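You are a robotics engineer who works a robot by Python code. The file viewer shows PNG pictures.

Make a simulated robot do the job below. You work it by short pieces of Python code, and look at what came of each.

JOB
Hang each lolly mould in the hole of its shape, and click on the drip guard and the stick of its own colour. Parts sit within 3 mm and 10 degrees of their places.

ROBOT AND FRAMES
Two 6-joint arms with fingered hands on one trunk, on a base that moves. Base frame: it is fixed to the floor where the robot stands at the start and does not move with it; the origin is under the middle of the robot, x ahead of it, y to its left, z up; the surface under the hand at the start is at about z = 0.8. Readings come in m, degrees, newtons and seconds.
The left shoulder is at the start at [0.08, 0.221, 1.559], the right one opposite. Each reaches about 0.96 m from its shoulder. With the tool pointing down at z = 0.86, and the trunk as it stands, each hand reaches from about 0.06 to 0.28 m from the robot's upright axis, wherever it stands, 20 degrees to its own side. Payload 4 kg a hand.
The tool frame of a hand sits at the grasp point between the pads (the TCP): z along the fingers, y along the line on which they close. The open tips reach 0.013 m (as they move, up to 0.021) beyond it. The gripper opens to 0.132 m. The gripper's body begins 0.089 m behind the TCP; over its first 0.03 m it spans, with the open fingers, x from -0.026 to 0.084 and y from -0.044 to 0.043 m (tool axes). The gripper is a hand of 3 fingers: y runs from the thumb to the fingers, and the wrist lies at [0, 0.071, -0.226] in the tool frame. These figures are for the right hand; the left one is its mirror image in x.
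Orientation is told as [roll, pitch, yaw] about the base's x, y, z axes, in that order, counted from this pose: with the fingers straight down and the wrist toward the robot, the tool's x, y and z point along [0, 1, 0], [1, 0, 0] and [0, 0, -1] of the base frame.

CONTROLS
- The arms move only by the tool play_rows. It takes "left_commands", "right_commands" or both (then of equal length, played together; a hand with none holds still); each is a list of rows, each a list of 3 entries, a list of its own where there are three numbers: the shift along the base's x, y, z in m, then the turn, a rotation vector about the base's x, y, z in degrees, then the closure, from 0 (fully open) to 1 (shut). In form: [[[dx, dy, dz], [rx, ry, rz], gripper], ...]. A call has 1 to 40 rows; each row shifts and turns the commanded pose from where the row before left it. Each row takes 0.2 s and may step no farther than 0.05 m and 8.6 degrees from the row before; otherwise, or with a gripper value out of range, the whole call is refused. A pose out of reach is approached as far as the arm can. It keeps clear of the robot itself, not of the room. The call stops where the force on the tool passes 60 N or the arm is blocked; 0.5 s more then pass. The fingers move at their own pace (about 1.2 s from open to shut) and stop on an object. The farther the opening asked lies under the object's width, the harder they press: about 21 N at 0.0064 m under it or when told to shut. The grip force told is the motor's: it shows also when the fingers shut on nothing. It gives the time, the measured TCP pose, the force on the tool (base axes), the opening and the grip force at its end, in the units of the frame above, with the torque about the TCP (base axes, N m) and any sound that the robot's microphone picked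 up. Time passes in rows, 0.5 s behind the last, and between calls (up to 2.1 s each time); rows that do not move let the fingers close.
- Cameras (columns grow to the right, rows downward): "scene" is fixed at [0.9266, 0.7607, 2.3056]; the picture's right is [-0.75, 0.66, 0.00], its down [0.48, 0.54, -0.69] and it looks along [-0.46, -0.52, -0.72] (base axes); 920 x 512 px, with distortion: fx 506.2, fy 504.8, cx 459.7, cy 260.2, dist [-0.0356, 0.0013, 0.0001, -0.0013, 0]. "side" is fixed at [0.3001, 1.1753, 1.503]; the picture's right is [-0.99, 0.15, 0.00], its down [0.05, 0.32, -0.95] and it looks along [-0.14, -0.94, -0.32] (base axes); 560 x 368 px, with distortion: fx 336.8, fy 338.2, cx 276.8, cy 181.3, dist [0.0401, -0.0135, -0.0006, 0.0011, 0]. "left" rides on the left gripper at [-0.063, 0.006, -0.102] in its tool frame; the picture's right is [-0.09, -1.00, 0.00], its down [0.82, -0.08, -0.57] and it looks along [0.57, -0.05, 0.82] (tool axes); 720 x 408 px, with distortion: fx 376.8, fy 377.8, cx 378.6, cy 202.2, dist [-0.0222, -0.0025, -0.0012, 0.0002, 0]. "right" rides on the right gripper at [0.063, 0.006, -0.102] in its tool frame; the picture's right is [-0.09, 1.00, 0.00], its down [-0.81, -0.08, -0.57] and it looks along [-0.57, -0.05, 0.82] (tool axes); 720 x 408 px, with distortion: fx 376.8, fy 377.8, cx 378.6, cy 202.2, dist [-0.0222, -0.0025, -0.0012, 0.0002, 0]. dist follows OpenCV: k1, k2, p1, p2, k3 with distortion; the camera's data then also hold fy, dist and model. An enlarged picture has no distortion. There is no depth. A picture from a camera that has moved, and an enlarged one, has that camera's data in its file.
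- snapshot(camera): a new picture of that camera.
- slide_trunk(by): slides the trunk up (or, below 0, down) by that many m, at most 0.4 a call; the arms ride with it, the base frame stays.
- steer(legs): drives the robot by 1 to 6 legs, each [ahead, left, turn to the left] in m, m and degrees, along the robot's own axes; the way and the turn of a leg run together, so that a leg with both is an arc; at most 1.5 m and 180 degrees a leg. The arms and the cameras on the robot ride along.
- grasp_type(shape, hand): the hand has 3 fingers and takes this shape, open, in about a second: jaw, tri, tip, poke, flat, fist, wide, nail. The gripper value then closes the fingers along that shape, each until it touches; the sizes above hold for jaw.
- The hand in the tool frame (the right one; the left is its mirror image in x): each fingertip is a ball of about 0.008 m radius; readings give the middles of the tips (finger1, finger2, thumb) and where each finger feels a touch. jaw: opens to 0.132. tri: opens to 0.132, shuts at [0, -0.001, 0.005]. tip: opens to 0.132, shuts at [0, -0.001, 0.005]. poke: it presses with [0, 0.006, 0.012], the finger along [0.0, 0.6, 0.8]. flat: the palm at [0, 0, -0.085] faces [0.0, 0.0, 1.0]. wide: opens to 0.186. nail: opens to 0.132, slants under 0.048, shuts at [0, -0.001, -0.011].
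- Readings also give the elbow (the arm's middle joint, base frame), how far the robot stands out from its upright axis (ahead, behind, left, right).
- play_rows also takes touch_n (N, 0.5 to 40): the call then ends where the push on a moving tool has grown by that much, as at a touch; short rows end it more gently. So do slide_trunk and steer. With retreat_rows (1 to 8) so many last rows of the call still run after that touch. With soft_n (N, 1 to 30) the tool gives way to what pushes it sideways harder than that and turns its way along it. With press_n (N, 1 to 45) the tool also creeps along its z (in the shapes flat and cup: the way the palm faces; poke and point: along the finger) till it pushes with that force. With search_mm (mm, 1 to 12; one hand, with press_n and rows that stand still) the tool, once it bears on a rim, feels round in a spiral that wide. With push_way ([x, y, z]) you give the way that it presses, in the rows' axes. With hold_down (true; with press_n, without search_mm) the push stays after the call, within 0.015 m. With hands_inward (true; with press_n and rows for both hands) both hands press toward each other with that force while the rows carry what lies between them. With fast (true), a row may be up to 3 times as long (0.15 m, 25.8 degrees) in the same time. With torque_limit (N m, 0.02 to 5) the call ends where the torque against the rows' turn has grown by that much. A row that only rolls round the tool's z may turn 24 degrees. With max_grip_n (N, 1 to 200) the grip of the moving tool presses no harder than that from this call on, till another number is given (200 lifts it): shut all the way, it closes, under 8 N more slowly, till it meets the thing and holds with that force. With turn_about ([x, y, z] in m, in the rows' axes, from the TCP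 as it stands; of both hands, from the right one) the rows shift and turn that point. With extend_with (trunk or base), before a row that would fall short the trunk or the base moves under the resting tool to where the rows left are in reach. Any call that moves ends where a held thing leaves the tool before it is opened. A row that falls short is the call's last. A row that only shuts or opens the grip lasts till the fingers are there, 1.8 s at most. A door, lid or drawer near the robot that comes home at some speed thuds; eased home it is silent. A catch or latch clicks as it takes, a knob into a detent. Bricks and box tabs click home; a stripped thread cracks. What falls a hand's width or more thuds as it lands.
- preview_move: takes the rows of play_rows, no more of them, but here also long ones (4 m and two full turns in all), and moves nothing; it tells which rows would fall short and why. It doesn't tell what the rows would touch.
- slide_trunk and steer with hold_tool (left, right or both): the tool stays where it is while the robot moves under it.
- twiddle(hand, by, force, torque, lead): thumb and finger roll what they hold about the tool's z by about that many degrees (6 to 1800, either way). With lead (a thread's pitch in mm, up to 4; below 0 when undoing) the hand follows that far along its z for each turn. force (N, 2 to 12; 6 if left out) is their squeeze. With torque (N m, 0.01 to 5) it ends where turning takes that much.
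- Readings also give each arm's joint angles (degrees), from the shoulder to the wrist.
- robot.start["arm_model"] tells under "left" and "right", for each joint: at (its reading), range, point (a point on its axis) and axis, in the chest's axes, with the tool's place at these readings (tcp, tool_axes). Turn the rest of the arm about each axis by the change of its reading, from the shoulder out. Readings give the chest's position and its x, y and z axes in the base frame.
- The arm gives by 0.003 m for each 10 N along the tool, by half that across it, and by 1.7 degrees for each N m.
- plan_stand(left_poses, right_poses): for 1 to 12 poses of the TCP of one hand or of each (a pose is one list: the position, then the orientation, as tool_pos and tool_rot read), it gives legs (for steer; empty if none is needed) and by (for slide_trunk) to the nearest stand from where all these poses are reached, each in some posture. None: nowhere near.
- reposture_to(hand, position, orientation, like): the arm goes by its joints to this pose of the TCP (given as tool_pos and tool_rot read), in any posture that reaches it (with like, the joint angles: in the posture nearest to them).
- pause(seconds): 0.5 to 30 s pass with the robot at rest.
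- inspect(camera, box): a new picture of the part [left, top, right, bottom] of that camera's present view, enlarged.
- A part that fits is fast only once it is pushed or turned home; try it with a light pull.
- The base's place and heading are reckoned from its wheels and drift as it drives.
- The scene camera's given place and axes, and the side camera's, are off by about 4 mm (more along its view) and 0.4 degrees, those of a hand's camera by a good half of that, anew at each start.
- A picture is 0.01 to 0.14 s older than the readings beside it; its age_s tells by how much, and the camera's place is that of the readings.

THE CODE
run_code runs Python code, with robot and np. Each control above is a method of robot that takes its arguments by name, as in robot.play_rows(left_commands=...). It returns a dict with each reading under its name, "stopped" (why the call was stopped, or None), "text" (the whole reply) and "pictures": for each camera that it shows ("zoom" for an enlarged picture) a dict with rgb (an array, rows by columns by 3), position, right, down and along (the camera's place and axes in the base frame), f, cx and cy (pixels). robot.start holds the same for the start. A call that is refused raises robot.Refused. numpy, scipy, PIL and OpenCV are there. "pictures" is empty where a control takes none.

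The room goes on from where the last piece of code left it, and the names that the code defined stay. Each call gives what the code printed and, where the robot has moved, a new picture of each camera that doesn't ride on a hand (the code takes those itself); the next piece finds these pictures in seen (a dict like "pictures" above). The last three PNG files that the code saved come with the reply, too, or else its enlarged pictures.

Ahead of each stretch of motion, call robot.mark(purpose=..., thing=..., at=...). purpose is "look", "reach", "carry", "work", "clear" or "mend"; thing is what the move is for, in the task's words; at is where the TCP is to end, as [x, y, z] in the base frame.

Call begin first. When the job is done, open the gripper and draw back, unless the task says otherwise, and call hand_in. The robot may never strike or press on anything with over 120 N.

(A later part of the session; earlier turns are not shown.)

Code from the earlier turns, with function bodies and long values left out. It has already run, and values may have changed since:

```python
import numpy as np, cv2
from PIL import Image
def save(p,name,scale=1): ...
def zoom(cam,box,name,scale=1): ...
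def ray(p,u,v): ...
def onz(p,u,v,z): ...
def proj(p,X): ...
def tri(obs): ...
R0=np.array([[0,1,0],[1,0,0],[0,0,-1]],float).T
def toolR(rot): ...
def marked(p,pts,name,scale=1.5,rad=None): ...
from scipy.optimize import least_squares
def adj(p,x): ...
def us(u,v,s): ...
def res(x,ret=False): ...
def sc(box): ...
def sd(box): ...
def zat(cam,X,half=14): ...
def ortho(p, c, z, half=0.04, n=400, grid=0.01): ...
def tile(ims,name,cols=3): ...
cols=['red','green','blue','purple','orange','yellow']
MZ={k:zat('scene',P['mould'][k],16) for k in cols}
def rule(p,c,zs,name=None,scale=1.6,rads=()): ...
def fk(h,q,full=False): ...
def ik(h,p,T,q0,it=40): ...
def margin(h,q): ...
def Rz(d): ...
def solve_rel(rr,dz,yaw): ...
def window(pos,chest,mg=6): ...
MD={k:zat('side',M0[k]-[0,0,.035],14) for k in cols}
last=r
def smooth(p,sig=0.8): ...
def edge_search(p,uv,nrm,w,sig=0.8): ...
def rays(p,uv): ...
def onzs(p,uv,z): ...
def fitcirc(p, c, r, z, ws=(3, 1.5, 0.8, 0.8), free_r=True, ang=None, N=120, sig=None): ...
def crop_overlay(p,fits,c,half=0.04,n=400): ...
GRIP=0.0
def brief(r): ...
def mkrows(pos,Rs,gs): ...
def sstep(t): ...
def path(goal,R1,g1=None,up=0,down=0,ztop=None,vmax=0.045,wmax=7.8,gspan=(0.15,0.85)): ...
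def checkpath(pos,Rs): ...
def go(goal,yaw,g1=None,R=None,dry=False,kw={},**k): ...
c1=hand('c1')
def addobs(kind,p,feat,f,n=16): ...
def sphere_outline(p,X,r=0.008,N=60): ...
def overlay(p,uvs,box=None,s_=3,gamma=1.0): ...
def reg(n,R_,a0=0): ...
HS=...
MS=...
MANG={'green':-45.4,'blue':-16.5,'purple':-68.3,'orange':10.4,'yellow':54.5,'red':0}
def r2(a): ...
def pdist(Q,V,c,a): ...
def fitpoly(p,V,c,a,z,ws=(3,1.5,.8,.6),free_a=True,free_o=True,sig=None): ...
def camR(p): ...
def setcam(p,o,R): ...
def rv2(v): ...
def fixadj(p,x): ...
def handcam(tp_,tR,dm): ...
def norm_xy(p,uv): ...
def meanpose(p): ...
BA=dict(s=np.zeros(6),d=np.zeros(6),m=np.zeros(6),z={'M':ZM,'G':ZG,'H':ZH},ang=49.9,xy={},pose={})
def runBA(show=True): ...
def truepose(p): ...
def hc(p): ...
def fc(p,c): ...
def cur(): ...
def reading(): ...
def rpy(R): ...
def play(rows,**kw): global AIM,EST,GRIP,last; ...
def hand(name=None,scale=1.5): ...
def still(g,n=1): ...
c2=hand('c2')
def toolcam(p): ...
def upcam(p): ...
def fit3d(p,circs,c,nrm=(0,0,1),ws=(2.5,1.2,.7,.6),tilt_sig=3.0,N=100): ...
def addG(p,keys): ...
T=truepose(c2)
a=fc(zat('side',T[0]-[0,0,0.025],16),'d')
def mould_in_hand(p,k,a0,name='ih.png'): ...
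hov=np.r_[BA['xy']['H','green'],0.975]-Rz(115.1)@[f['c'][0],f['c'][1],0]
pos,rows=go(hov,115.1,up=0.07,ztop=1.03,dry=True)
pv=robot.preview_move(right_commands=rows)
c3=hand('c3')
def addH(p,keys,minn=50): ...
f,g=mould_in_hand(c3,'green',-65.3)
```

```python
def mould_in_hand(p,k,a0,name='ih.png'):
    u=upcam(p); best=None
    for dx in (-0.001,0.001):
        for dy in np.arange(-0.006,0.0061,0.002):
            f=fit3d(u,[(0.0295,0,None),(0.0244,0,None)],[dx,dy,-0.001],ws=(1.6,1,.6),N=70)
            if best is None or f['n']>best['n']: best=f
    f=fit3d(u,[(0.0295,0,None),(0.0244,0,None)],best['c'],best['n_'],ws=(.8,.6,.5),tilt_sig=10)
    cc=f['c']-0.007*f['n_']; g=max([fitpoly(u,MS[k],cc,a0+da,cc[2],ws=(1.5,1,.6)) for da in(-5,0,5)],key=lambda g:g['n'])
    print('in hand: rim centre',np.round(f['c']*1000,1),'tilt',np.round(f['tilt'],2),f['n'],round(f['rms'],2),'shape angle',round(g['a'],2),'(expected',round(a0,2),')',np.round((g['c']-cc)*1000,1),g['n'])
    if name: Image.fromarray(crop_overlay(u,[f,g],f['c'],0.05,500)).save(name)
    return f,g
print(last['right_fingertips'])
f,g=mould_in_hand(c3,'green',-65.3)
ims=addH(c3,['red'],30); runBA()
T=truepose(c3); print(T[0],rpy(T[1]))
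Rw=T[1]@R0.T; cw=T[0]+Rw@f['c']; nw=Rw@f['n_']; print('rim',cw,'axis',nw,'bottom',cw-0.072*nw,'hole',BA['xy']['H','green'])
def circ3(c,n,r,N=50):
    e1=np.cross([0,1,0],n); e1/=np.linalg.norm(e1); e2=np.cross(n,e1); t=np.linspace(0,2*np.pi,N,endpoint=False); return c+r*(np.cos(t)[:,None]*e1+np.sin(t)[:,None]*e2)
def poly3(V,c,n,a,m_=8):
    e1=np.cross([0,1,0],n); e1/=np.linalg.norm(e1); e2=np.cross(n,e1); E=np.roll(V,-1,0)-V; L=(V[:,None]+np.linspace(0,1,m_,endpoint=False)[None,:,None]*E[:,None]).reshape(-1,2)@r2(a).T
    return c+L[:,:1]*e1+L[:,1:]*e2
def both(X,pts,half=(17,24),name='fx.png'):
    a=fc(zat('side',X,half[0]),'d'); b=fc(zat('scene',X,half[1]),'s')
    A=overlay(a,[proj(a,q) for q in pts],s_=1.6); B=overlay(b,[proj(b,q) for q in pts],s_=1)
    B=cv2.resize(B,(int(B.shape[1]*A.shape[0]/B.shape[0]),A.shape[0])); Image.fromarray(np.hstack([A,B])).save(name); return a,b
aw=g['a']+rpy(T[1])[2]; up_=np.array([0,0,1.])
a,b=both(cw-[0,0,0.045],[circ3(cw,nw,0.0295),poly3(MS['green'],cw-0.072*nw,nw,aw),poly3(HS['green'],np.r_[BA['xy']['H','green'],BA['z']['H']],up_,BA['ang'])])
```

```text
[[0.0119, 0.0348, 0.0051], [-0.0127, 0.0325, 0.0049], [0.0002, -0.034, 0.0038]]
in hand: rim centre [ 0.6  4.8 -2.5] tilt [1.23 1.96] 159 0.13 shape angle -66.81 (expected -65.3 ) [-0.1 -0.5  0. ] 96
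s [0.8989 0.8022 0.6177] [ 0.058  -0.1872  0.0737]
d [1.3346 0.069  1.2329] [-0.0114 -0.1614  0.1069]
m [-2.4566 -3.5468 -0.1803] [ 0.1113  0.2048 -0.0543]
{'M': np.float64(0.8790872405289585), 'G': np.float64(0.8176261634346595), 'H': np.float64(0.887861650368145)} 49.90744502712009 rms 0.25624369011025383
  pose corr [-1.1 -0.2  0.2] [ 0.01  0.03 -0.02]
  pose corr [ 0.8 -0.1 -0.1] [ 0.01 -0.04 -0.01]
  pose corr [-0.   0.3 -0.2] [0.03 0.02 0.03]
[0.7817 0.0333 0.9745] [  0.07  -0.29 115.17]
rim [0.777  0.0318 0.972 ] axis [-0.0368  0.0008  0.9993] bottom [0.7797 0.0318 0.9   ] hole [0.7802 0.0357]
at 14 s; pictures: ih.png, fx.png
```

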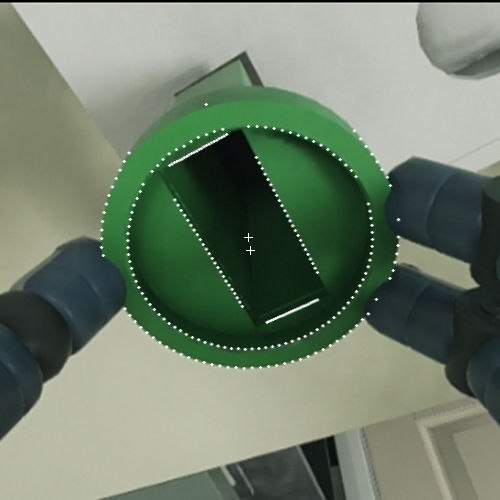

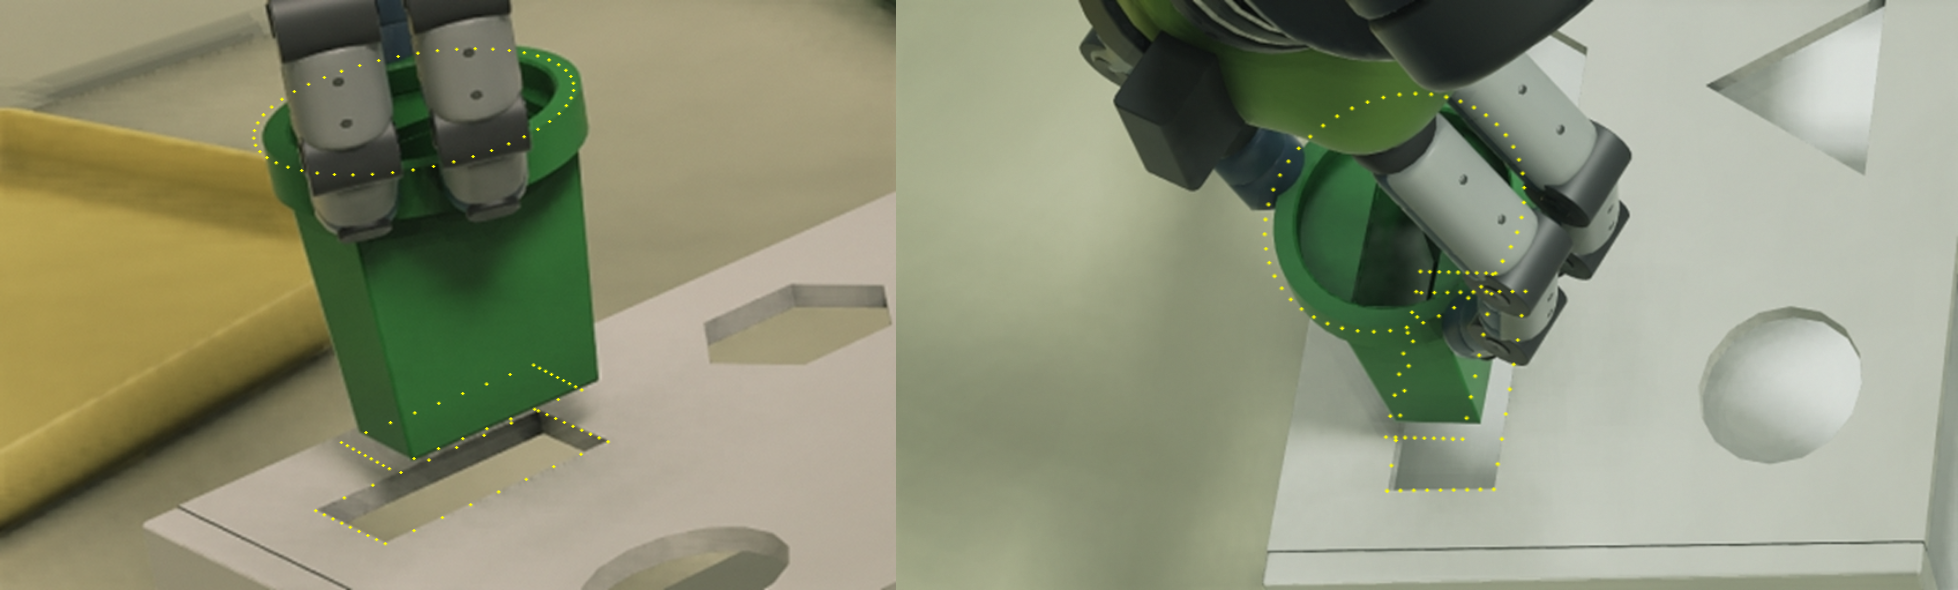

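```python
def frame_of(tx,ty,a):
    n=np.array([tx,ty,1.]); n/=np.linalg.norm(n); e1=np.cross([0,1,0],n); e1/=np.linalg.norm(e1); return np.stack([e1,np.cross(n,e1),n],1)@Rz(a)
def m_circle(r,h,camo,part='all',N=72):
    t=np.linspace(0,2*np.pi,N,endpoint=False); P_=np.c_[r*np.cos(t),r*np.sin(t),np.full(N,h)]; D=np.c_[-np.sin(t),np.cos(t),np.zeros(N)]
    facing=((camo[:2]-P_[:,:2])*P_[:,:2]).sum(1)
    k=np.ones(N,bool) if part=='all' else (facing>0 if part=='near' else facing<0); return P_[k],D[k]
def m_seg(A,B,n=12,lo=.1,hi=.9):
    t=np.linspace(lo,hi,n)[:,None]; D=(B-A)/np.linalg.norm(B-A); return A+t*(B-A),np.repeat(D[None],n,0)
def m_cyl(r,h0,h1,camo,n=14):
    az=np.arctan2(camo[1],camo[0]); da=np.arccos(r/np.hypot(*camo[:2])); out=[]
    for s_ in(1,-1):
        q=r*np.array([np.cos(az+s_*da),np.sin(az+s_*da)]); out.append(m_seg(np.r_[q,h0],np.r_[q,h1],n))
    return np.vstack([o[0] for o in out]),np.vstack([o[1] for o in out])
def inset(V,d):
    E=np.roll(V,-1,0)-V; n=np.c_[E[:,1],-E[:,0]]; n/=np.linalg.norm(n,axis=1)[:,None]; n0=np.roll(n,1,0)
    return V-d*(n+n0)/(1+(n*n0).sum(1))[:,None]
def mould_model(k,ins=0.0033,hb=-0.072):
    Vb=inset(HS[k],ins)
    def mdl(camo):
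        parts=[m_circle(.0295,0,camo),m_circle(.0244,0,camo),m_circle(.0295,-.013,camo,'near')]
        for i in range(len(Vb)):
            A,B=np.r_[Vb[i],hb],np.r_[Vb[(i+1)%len(Vb)],hb]; e=B-A; n=np.array([e[1],-e[0],0])
            if n@(camo-A)>0 and camo[2]/np.hypot(*camo[:2])<2.2: parts.append(m_seg(A,B,max(3,int(np.linalg.norm(e)*900))))
        return np.vstack([q[0] for q in parts]),np.vstack([q[1] for q in parts])
    return mdl
def fitmodel(views,mdl,x,ws=(3,2,1.2,.7,.5),prior=None):
    """x = centre(3), tilt(2, rad), angle(deg); prior = (x0, sigmas)"""
    x=np.array(x,float); x0,sg=prior if prior else (x.copy(),np.array([.02,.02,.02,.1,.1,10]))
    for w in ws:
        R=frame_of(*x[3:]); D=[]
        for p in views:
            Pm,Dm=mdl(R.T@(p['position']-x[:3])); X=x[:3]+Pm@R.T; ppm=p['f']/((x[:3]-p['position'])@p['along'])/1000
            uv=proj(p,X); tg=proj(p,X+1e-4*Dm@R.T)-uv; nr=np.c_[tg[:,1],-tg[:,0]]; nr/=np.linalg.norm(nr,axis=1)[:,None]
            e,good,b=edge_search(p,uv,nr,max(1.5,w*ppm),0.7 if ppm<3 else 1.1); D.append((p,Pm[good],e[good],nr[good],ppm))
        def f(x):
            R=frame_of(*x[3:]); return np.r_[np.concatenate([((proj(p,x[:3]+Pm@R.T)-e)*nr).sum(1)/ppm for p,Pm,e,nr,ppm in D]),(x-x0)/sg*0.3]
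        s_=least_squares(f,x,loss='cauchy',f_scale=max(.12,w*.2),x_scale=[.001]*3+[.02]*2+[1]); x=s_.x
    out=[];i=0
    for p,Pm,e,nr,ppm in D:
        r_=s_.fun[i:i+len(e)]; i+=len(e); out.append(dict(uv=e[np.abs(r_)<.35],c=x[:3]))
    return dict(x=x,c=x[:3],n_=frame_of(*x[3:])[:,2],tilt=np.degrees(x[3:5]),a=x[5],views=out,n=[len(o['uv']) for o in out])
def showfit(views,F,name='fx.png',half=0.06,n=560,dz=-0.03):
    Image.fromarray(np.hstack([crop_overlay(p,[o],F['c']+[0,0,dz],half,n) for p,o in zip(views,F['views'])])).save(name)
# body size from the moulds that stand on the mat
for k in ('yellow','red','purple','blue','orange'):
    vs=[fc(MD[k],'d'),fc(MZ[k],'s')]; x=np.r_[BA['xy']['M',k],BA['z']['M'],0,0,MANG[k]]
    sc_={(ins,hb):sum(fitmodel(vs,mould_model(k,ins,hb),x,ws=(.6,),prior=(x,np.array([.0003]*3+[.001,.001,.2])))['n']) for ins in(.002,.003,.004,.005) for hb in(-.07,-.071,-.072,-.073)}
    print(k,sorted(sc_.items(),key=lambda t:-t[1])[:4])
```

```text
yellow [((0.003, -0.07), 323), ((0.003, -0.073), 297), ((0.002, -0.072), 292), ((0.004, -0.071), 290)]
red [((0.004, -0.071), 299), ((0.005, -0.072), 291), ((0.003, -0.07), 286), ((0.002, -0.073), 282)]
purple [((0.003, -0.07), 290), ((0.002, -0.073), 272), ((0.002, -0.072), 271), ((0.005, -0.072), 268)]
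blue [((0.003, -0.07), 277), ((0.003, -0.071), 263), ((0.002, -0.072), 254), ((0.004, -0.071), 254)]
orange [((0.002, -0.07), 304), ((0.003, -0.071), 277), ((0.002, -0.073), 264), ((0.004, -0.072), 250)]
at 14 s; pictures: none, as the robot has not moved
```

```python
INS,HB=0.003,-0.070
F=max([fitmodel([a,b],mould_model('green',INS,HB),np.r_[cw+[dx,dy,0],nw[:2],aw],ws=(2,1.2,.7,.5)) for dx in(-.002,0) for dy in(-.002,0,.002)],key=lambda F:sum(F['n']))
print(F['c'],F['tilt'],F['a'],F['n'],'hand says',cw,np.degrees(nw[:2]),aw); showfit([a,b],F)
print('bottom',F['c']+HB*F['n_'],'hole',BA['xy']['H','green'],BA['z']['H'])
X=np.r_[BA['xy']['H','red'],BA['z']['H']]; fr=fitpoly(hc(c3),HS['red'],X,BA['ang'],X[2],ws=(3,2,1,.7),free_a=False,free_o=False); print(fr['c']-X,fr['n'])
Image.fromarray(overlay(hc(c3),[fr['uv'],proj(hc(c3),poly3(HS['green'],np.r_[BA['xy']['H','green'],BA['z']['H']],up_,BA['ang']))],[300,0,620,120],3)).save('o1.png')
```

```text
[0.7751 0.0321 0.972 ] [-0.2777 -0.0347] 48.39944811084312 [111, 109] hand says [0.777  0.0318 0.972 ] [-2.1093  0.0458] 48.36098979810458
bottom [0.7755 0.0321 0.902 ] hole [0.7802 0.0357] 0.887861650368145
[ 0.0019 -0.0003  0.    ] 44
at 14 s; pictures: fx.png, o1.png
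```

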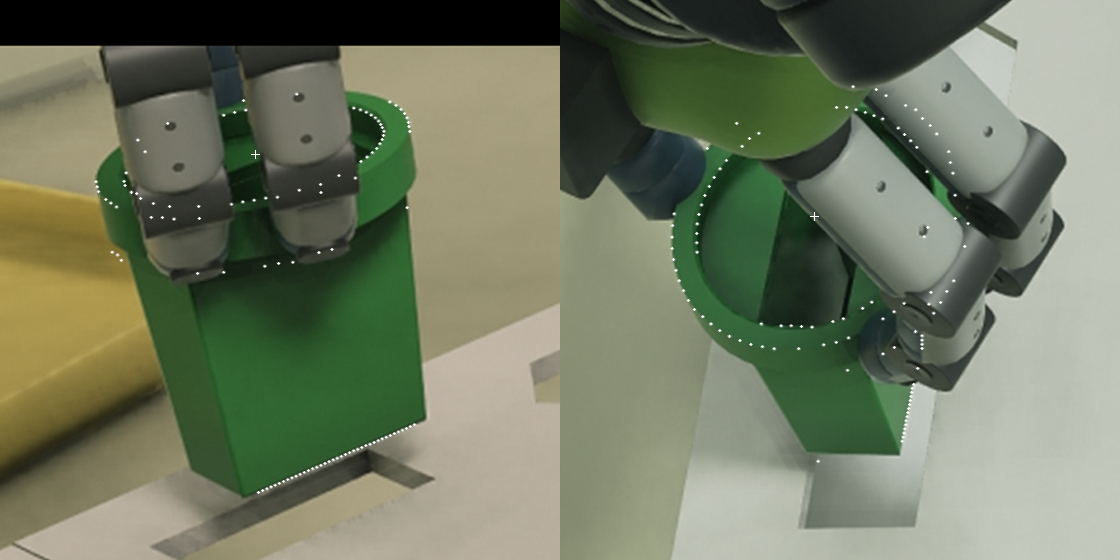

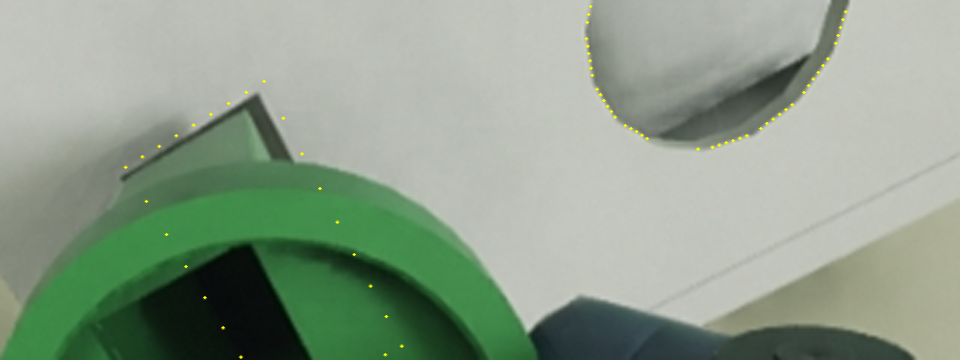

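```python
addobs('h',c3,('H','red'),fr,20); runBA(False)
T=truepose(c3); EST=T; print(T[0])
d=np.r_[BA['xy']['H','green']-(F['c']+0.5*HB*F['n_'])[:2],BA['z']['H']+0.013-F['c'][2]]; da=BA['ang']-F['a']; print(d,da)
rows=[[[d[0]*.6,d[1]*.6,-0.003],[0,0,da*.6],1.0],[[d[0]*.4,d[1]*.4,-0.004],[0,0,da*.4],1.0]]
rem=d[2]+0.007-0.0015; n=14
rows+=[[[0,0,rem/n],[0,0,0],1.0] for _ in range(n)]
rows=[[[float(v) for v in r_[0]],[float(v) for v in r_[1]],r_[2]] for r_ in rows]
play(rows,touch_n=3)
c4=hand('c4')
X=np.r_[BA['xy']['H','green'],BA['z']['H']+0.013]
a,b=both(X-[0,0,0.015],[circ3(X,up_,0.0295)])
```

```text
[0.7814 0.0332 0.9744]
[ 0.0061  0.0031 -0.0709] 1.4033644530049898
t 18.0 stop stopped in row 16 (right hand): the force on the tool changed by as much as was asked; the commanded pose now lies on the row's line, as far along as the tool got pos [0.7863, 0.0369, 0.9025] rot [-0.1, -0.2, 116.6] F [0.2, 0.1, -0.3] w 0.0499 grip 10.1 trunk [-0.811, 0.029]
   > right_touch: [[0.0115, 0.0286, 0.0047], [-0.0095, 0.0274, 0.007], [0.0013, -0.0272, 0.0045]]
   > right joints allow a turn about the tool's z of: [50.0, -60.0]
   > stopped in row 16 (right hand): the force on the tool changed by as much as was asked; the commanded pose now lies on the row's line, as far along as the tool got
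   reading - aim (mm): [-1.2  0.6  0.5]
at 18 s; pictures: scene, side, c4.png, fx.png
```

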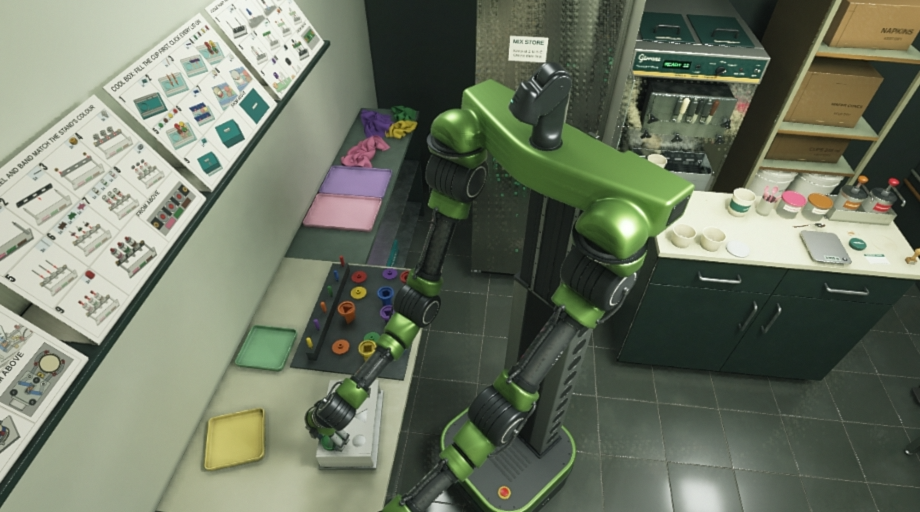

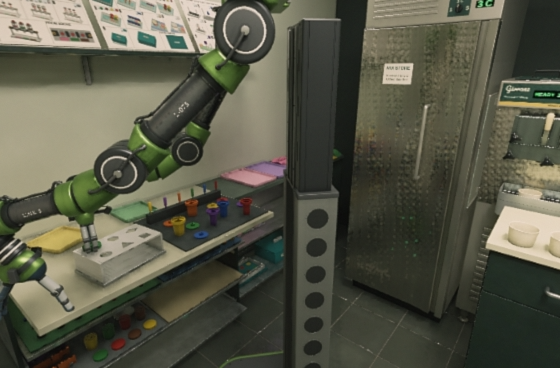

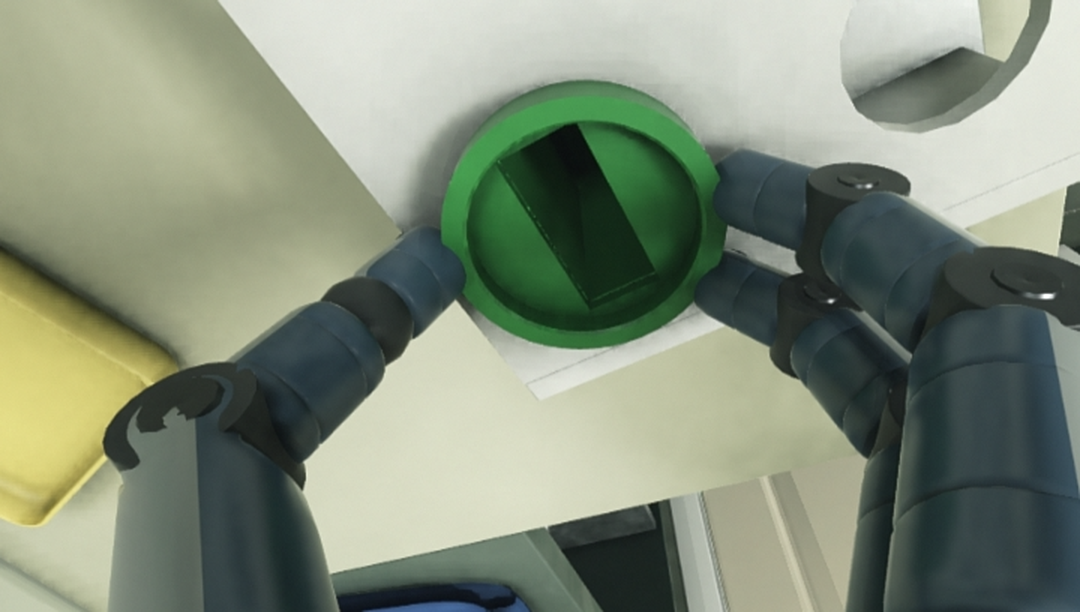

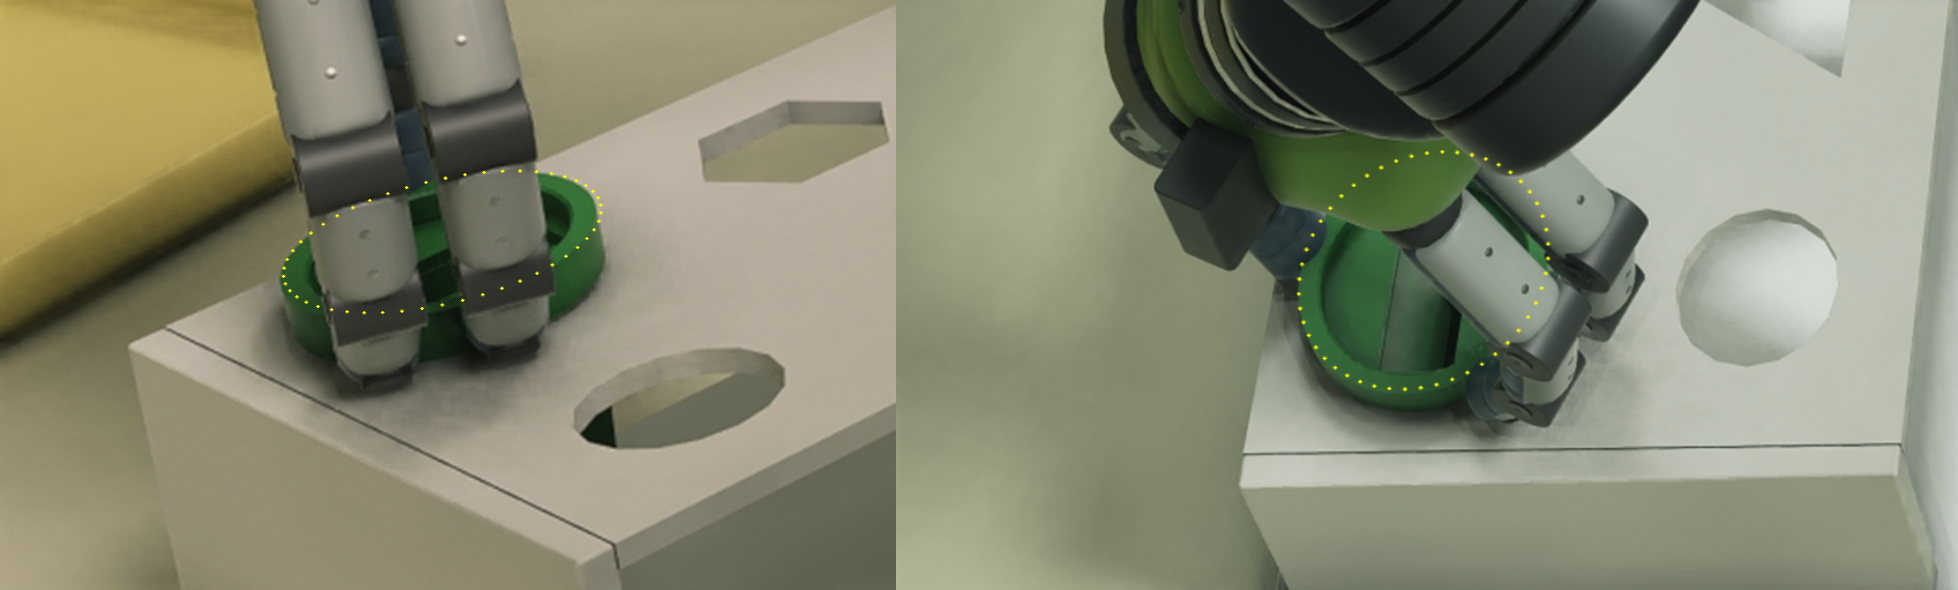

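```python
X=np.r_[BA['xy']['H','red'],BA['z']['H']]; fr=fitpoly(hc(c4),HS['red'],X,BA['ang'],X[2],ws=(3,2,1,.7),free_a=False,free_o=False); print(fr['c']-X,fr['n']); addobs('h',c4,('H','red'),fr,20); runBA(False)
EST=truepose(c4); print(EST[0],AIM[0])
def fl(v): return [float(x) for x in v]
def mark(purpose,thing,at): robot.mark(purpose=purpose,thing=thing,at=fl(at))
def blend(w=0.7):
    global EST
    p,R=reading(); U,_,Vt=np.linalg.svd(w*AIM[1]+(1-w)*R); EST=(w*AIM[0]+(1-w)*p,U@Vt)
def let_go(thing,g):
    mark("clear",thing,cur()[0]); play(still(g,1)); blend()
def mould_target(k,yaw): return np.r_[BA['xy']['M',k],BA['z']['M']]-toolR([0,0,yaw])@[0,0.0006,0]
def reach_mould(k,yaw):
    t=mould_target(k,yaw); mark("reach",k+" lolly mould",t)
    pos,rows=go(t+[0,0,0.04],yaw,0.43,up=0.02,ztop=0.965,dry=True); assert checkpath(*path(t+[0,0,0.04],toolR([0,0,yaw]),0.43,up=0.02,ztop=0.965)[:2])[0]>2
    play(rows+still(0.43,1)); blend(); return hand('hp')
def addM(p,keys,minn=70):
    ims=[]
    for k in keys:
        X=np.r_[BA['xy']['M',k],BA['z']['M']]; u,v=proj(hc(p),X)[0]
        if not(0<u<720 and 0<v<408): continue
        f=fitcirc(hc(p),X,0.0295,X[2],ws=(2.5,1.5,.8,.8),free_r=False); print('M',k,np.round((f['c']-X)*1000,1),f['n'],round(f['rms'],2))
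        ims.append(crop_overlay(hc(p),[f],f['c'],n=300))
        if f['n']>=minn: addobs('h',p,('M',k),f)
    return ims
def addG(p,keys,minn=70):
    ims=[]
    for k in keys:
        X=np.r_[BA['xy']['G',k],BA['z']['G']]; u,v=proj(hc(p),X)[0]
        if not(0<u<720 and 0<v<408): continue
        f=fitcirc(hc(p),X,0.0295,X[2],ws=(2.5,1.5,.8,.8),free_r=False); print('G',k,np.round((f['c']-X)*1000,1),f['n'],round(f['rms'],2))
        ims.append(crop_overlay(hc(p),[f],f['c'],n=300))
        if f['n']>=minn: addobs('h',p,('G',k),f)
    return ims
let_go("green lolly mould",0.43)
p=reach_mould('purple',33)
ONMAT=['red','blue','purple','orange','yellow']
ims=addM(p,ONMAT)+addG(p,cols); tile(ims,'fit.png',4); runBA()
print(truepose(p)[0],EST[0],AIM[0])
```

```text
[-0.0002  0.0001  0.    ] 56
[0.7866 0.0369 0.9026] [0.7875 0.0363 0.902 ]
t 19.2 stop None pos [0.7886, 0.0364, 0.9032] rot [-0.1, -0.1, 116.6] F [-1.0, -0.8, 0.4] w 0.074 grip 0.1 trunk [-0.811, 0.029]
   > right_mean force: [-0.09, -0.08, 0.22]
   > right joints allow a turn about the tool's z of: [50.0, -60.0]
   reading - aim (mm): [ 2.  -0.5  0.6]
15 rows; joint margin, min elbow, end q (np.float64(11.9), np.float64(55.1), array([ 47., -16.,   0., 105., -39., -96., -82.]))
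t 23.3 stop None pos [0.3734, -0.2554, 0.9191] rot [0.0, 0.0, 33.2] F [1.1, 0.4, -0.2] w 0.0743 grip 0.1 trunk [-0.811, 0.029]
   > right joints allow a turn about the tool's z of: [30.0, -40.0]
   reading - aim (mm): [-0.6 -0.7 -0.2]
M blue [ 0.2 -0.1  0. ] 83 0.1
M purple [0.1 0.  0. ] 113 0.07
M orange [-0.  0.  0.] 116 0.12
G red [ 0.5 -0.5  0. ] 74 0.2
G green [-0.1  0.1  0. ] 88 0.1
G purple [ 0.2 -0.5  0. ] 78 0.16
G orange [0.1 0.3 0. ] 26 0.23
G yellow [ 0.2 -0.5  0. ] 101 0.19
s [1.4871 0.6402 0.6459] [ 0.0634 -0.1709 -0.0319]
d [ 2.0242 -0.1265  1.4226] [-0.0068 -0.1562 -0.0061]
m [-2.2879 -3.35   -0.4264] [0.0974 0.2466 0.031 ]
{'M': np.float64(0.8793402288815954), 'G': np.float64(0.8179466104083111), 'H': np.float64(0.8881694295275647)} 49.80392256148898 rms 0.26303558102202207
  pose corr [-1.  -0.3  0.2] [ 0.    0.04 -0.03]
  pose corr [ 1.1 -0.   0. ] [ 0.   -0.04 -0.01]
  pose corr [ 0.2  0.4 -0.1] [0.02 0.01 0.04]
  pose corr [-0.4 -0.1 -0.1] [-0.01  0.01  0.01]
  pose corr [ 0.1  0.1 -0.2] [-0.01 -0.01 -0.  ]
  pose corr [-0.  -0.   0.1] [ 0.04 -0.01 -0.04]
[ 0.373  -0.2551  0.9195] [ 0.3739 -0.2549  0.9193] [ 0.374  -0.2547  0.9193]
at 23 s; pictures: scene, side, hp.png, fit.png
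```

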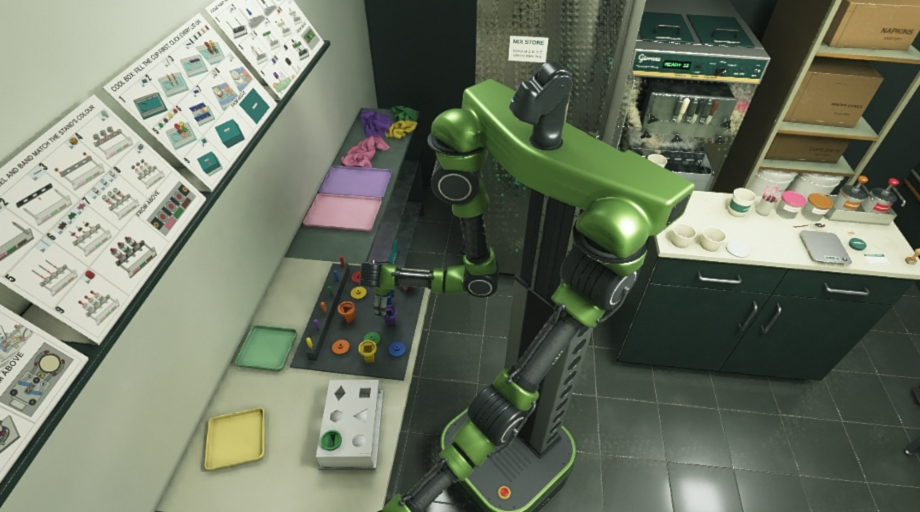

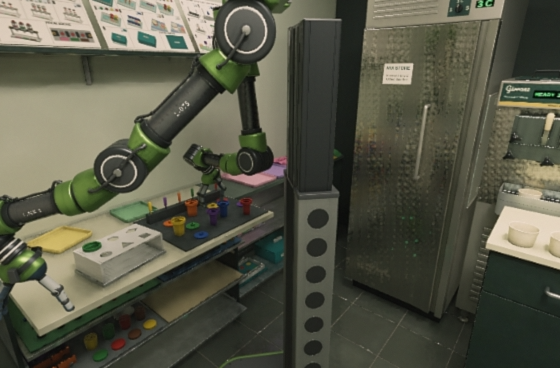

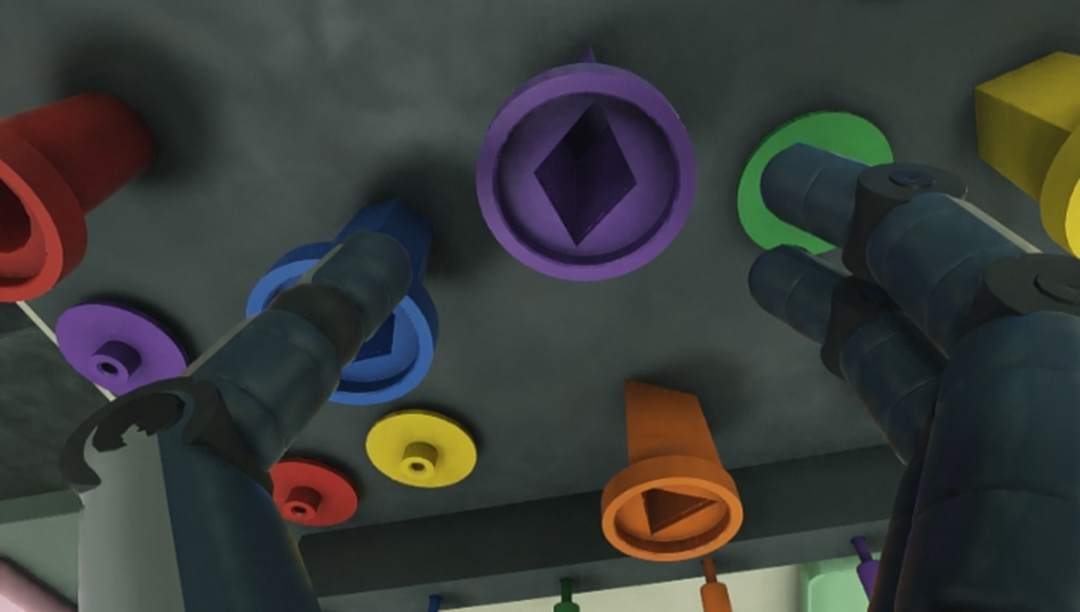

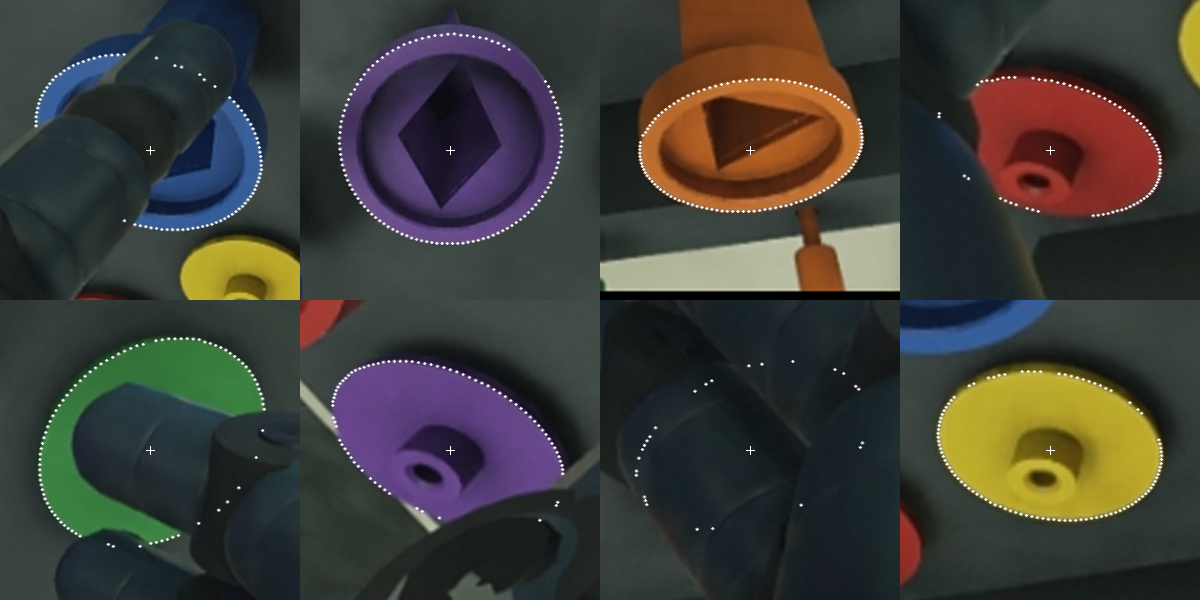

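```python
def grab_mould(p,k,yaw):
    global EST
    EST=truepose(p); t=mould_target(k,yaw)
    pos,rows=go(t,yaw,down=0.02,dry=True)
    play(rows+still(GRIP,1)+still(1.0,2),max_grip_n=10); blend()
    assert 0.045<last['right_width']<0.058
def carry_mould(k,yaw,off=(0.0007,0.002),ztop=1.015):
    hov=np.r_[BA['xy']['H',k],0.975]-Rz(yaw)@[off[0],off[1],0]
    mark("carry",k+" lolly mould to the hole of its shape",[hov[0],hov[1],0.902])
    pos,Rs,gs=path(hov,toolR([0,0,yaw]),None,up=0.075,ztop=ztop); ck=checkpath(pos,Rs); print(ck); assert ck[0]>1
    play(mkrows(pos,Rs,gs)+still(1.0,1)); blend()
def measure_mould(k,a_hand):
    p=hand('hp'); f,g=mould_in_hand(p,k,a_hand,None); T=cur()
    Rw=T[1]@R0.T; cw=T[0]+Rw@f['c']; aw=g['a']+rpy(T[1])[2]
    vs=[fc(zat('side',cw-[0,0,.04],17),'d'),fc(zat('scene',cw-[0,0,.04],24),'s')]
    F=max([fitmodel(vs,mould_model(k,INS,HB),np.r_[cw+[dx,dy,0],0,0,aw],ws=(1.5,1,.7,.5),prior=(np.r_[cw,0,0,aw],np.array([.003,.003,.002,.05,.05,1]))) for dx in(-.0015,0,.0015) for dy in(-.0015,0,.0015)],key=lambda F:sum(F['n']))
    print('fixed:',F['c'],'tilt',np.round(F['tilt'],2),'angle',round(F['a'],2),F['n'],'| hand:',cw,round(aw,2),'| hole',BA['xy']['H',k]); showfit(vs,F)
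    return F,cw,aw
grab_mould(p,'purple',33)
carry_mould('purple',33+49.8-MANG['purple'])
F,cw,aw=measure_mould('purple',MANG['purple']-33)
```

```text
3 rows; joint margin, min elbow, end q (np.float64(21.0), np.float64(97.7), array([ 47., -15.,   0.,  98., -39., -91., -78.]))
t 26.1 stop None pos [0.3735, -0.2529, 0.879] rot [0.0, -0.1, 33.2] F [-0.3, -0.9, -0.3] w 0.0517 grip 9.4 trunk [-0.811, 0.029]
   > right_mean force: [-0.2, 0.05, 0.02]
   > right_touch: [[0.0075, 0.029, 0.0054], [-0.0094, 0.0283, 0.0049], [0.0001, -0.0266, 0.004]]
   > right joints allow a turn about the tool's z of: [50.0, -80.0]
   reading - aim (mm): [-0.6  1.7 -0.3]
(np.float64(13.5), np.float64(98.8), array([   5.,   -1.,    0.,  100.,  -17.,  -63., -154.]))
t 30.8 stop None pos [0.682, -0.081, 0.9757] rot [0.1, 0.0, 151.0] F [-0.1, 0.6, 0.2] w 0.0517 grip 9.9 trunk [-0.811, 0.029]
   > right_touch: [[0.0074, 0.0291, 0.0047], [-0.0088, 0.029, 0.0057], [0.0003, -0.0276, 0.0042]]
   > right joints allow a turn about the tool's z of: [90.0, -10.0]
   reading - aim (mm): [-0.3  1.4  0.7]
in hand: rim centre [ 0.8 -0.5  0.1] tilt [0.15 0.76] 164 0.14 shape angle -102.41 (expected -101.42 ) [-0.1 -0.4  0. ] 96
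fixed: [ 0.6808 -0.0817  0.9748] tilt [-0.13  0.01] angle 49.09 [140, 155] | hand: [ 0.6817 -0.0812  0.9753] 48.74 | hole [ 0.6807 -0.0838]
at 31 s; pictures: scene, side, hp.png, fx.png
```

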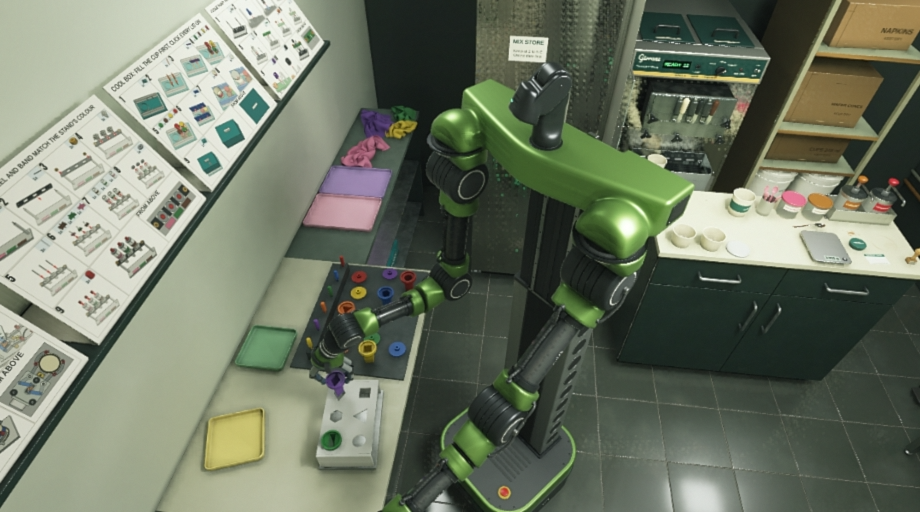

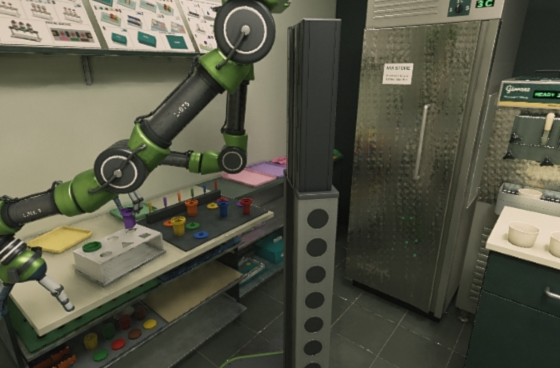

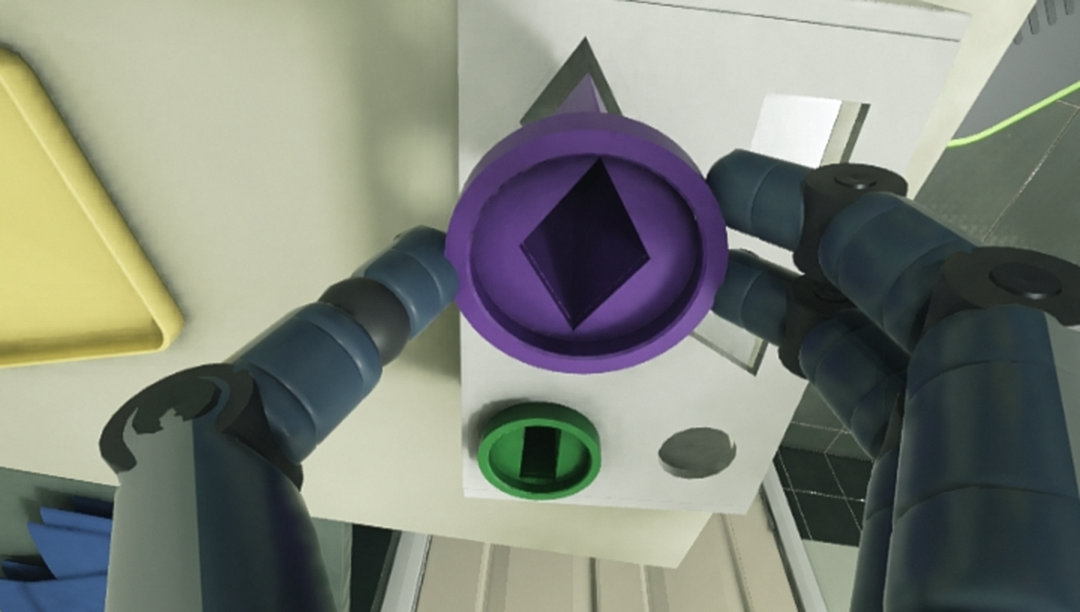

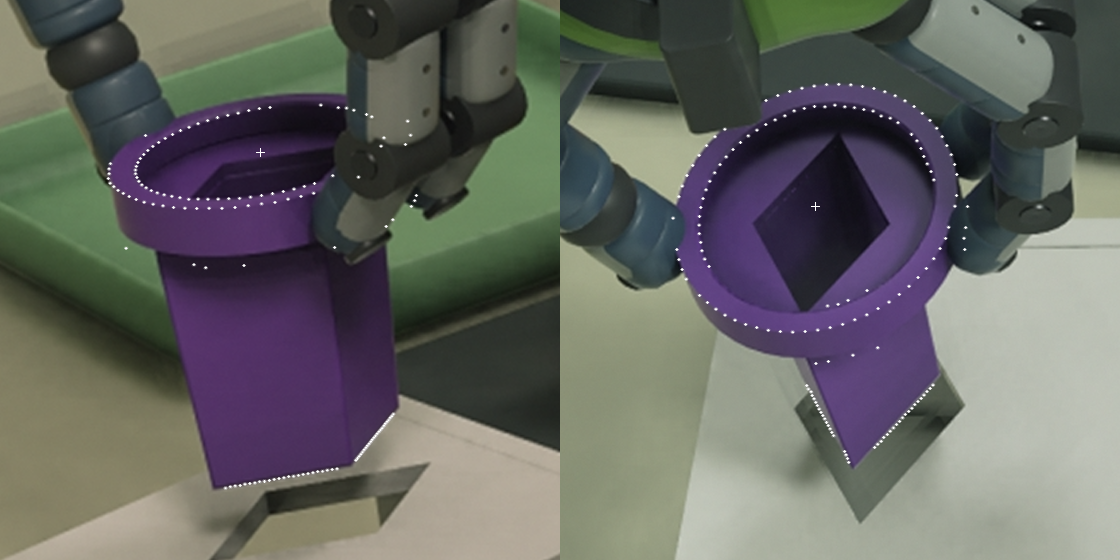

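```python
def mould_model(k,ins=0.003,hb=-0.070):
    Vb=inset(HS[k],ins)
    def mdl(camo):
        parts=[m_circle(.0295,0,camo),m_circle(.0244,0,camo),m_circle(.0295,-.011,camo,'near')]
        for i in range(len(Vb)):
            A,B=np.r_[Vb[i],hb],np.r_[Vb[(i+1)%len(Vb)],hb]; e=B-A; n=np.array([e[1],-e[0],0])
            if n@(camo-A)>0 and camo[2]/np.hypot(*camo[:2])<2.2: parts.append(m_seg(A,B,max(3,int(np.linalg.norm(e)*900))))
        return np.vstack([q[0] for q in parts]),np.vstack([q[1] for q in parts])
    return mdl
def lower_mould(k,F,sym=360):
    global EST
    d=np.r_[BA['xy']['H',k]-(F['c']+0.5*HB*F['n_'])[:2],BA['z']['H']+0.011-F['c'][2]]; da=(BA['ang']-F['a']+sym/2)%sym-sym/2 if k!='red' else 0.; print('shift',d,da)
    assert np.linalg.norm(d[:2])<0.009 and abs(da)<8
    rows=[[fl([d[0]*.6,d[1]*.6,-0.003]),[0,0,float(da*.6)],1.0],[fl([d[0]*.4,d[1]*.4,-0.004]),[0,0,float(da*.4)],1.0]]
    rem=d[2]+0.007-0.001; n=14; rows+=[[fl([0,0,rem/n]),[0,0,0],1.0] for _ in range(n)]
    z0=cur()[0][2]; play(rows,touch_n=3); r_=reading(); left=r_[0][2]-(z0+d[2]); print('short of the seat by mm',round(left*1000,1))
    EST=(np.r_[0.7*AIM[0][:2]+0.3*r_[0][:2],r_[0][2]],AIM[1]); return left
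left=lower_mould('purple',F)
X=np.r_[BA['xy']['H','purple'],BA['z']['H']+0.011]
a,b=both(X-[0,0,0.01],[circ3(X,up_,0.0295)])
```

```text
shift [-0.0002 -0.0021 -0.0757] 0.7177753331417307
t 34.8 stop stopped in row 16 (right hand): the force on the tool changed by as much as was asked; the commanded pose now lies on the row's line, as far along as the tool got pos [0.6826, -0.0837, 0.9017] rot [0.0, -0.2, 152.1] F [-0.6, 1.2, 0.7] w 0.0518 grip 10.2 trunk [-0.811, 0.029]
   > right_touch: [[0.008, 0.0293, 0.0052], [-0.0086, 0.0294, 0.006], [-0.0001, -0.0278, 0.0043]]
   > right joints allow a turn about the tool's z of: [120.0, -10.0]
   > stopped in row 16 (right hand): the force on the tool changed by as much as was asked; the commanded pose now lies on the row's line, as far along as the tool got
   reading - aim (mm): [0.6 0.4 3.1]
short of the seat by mm 2.1
at 35 s; pictures: scene, side, fx.png
```

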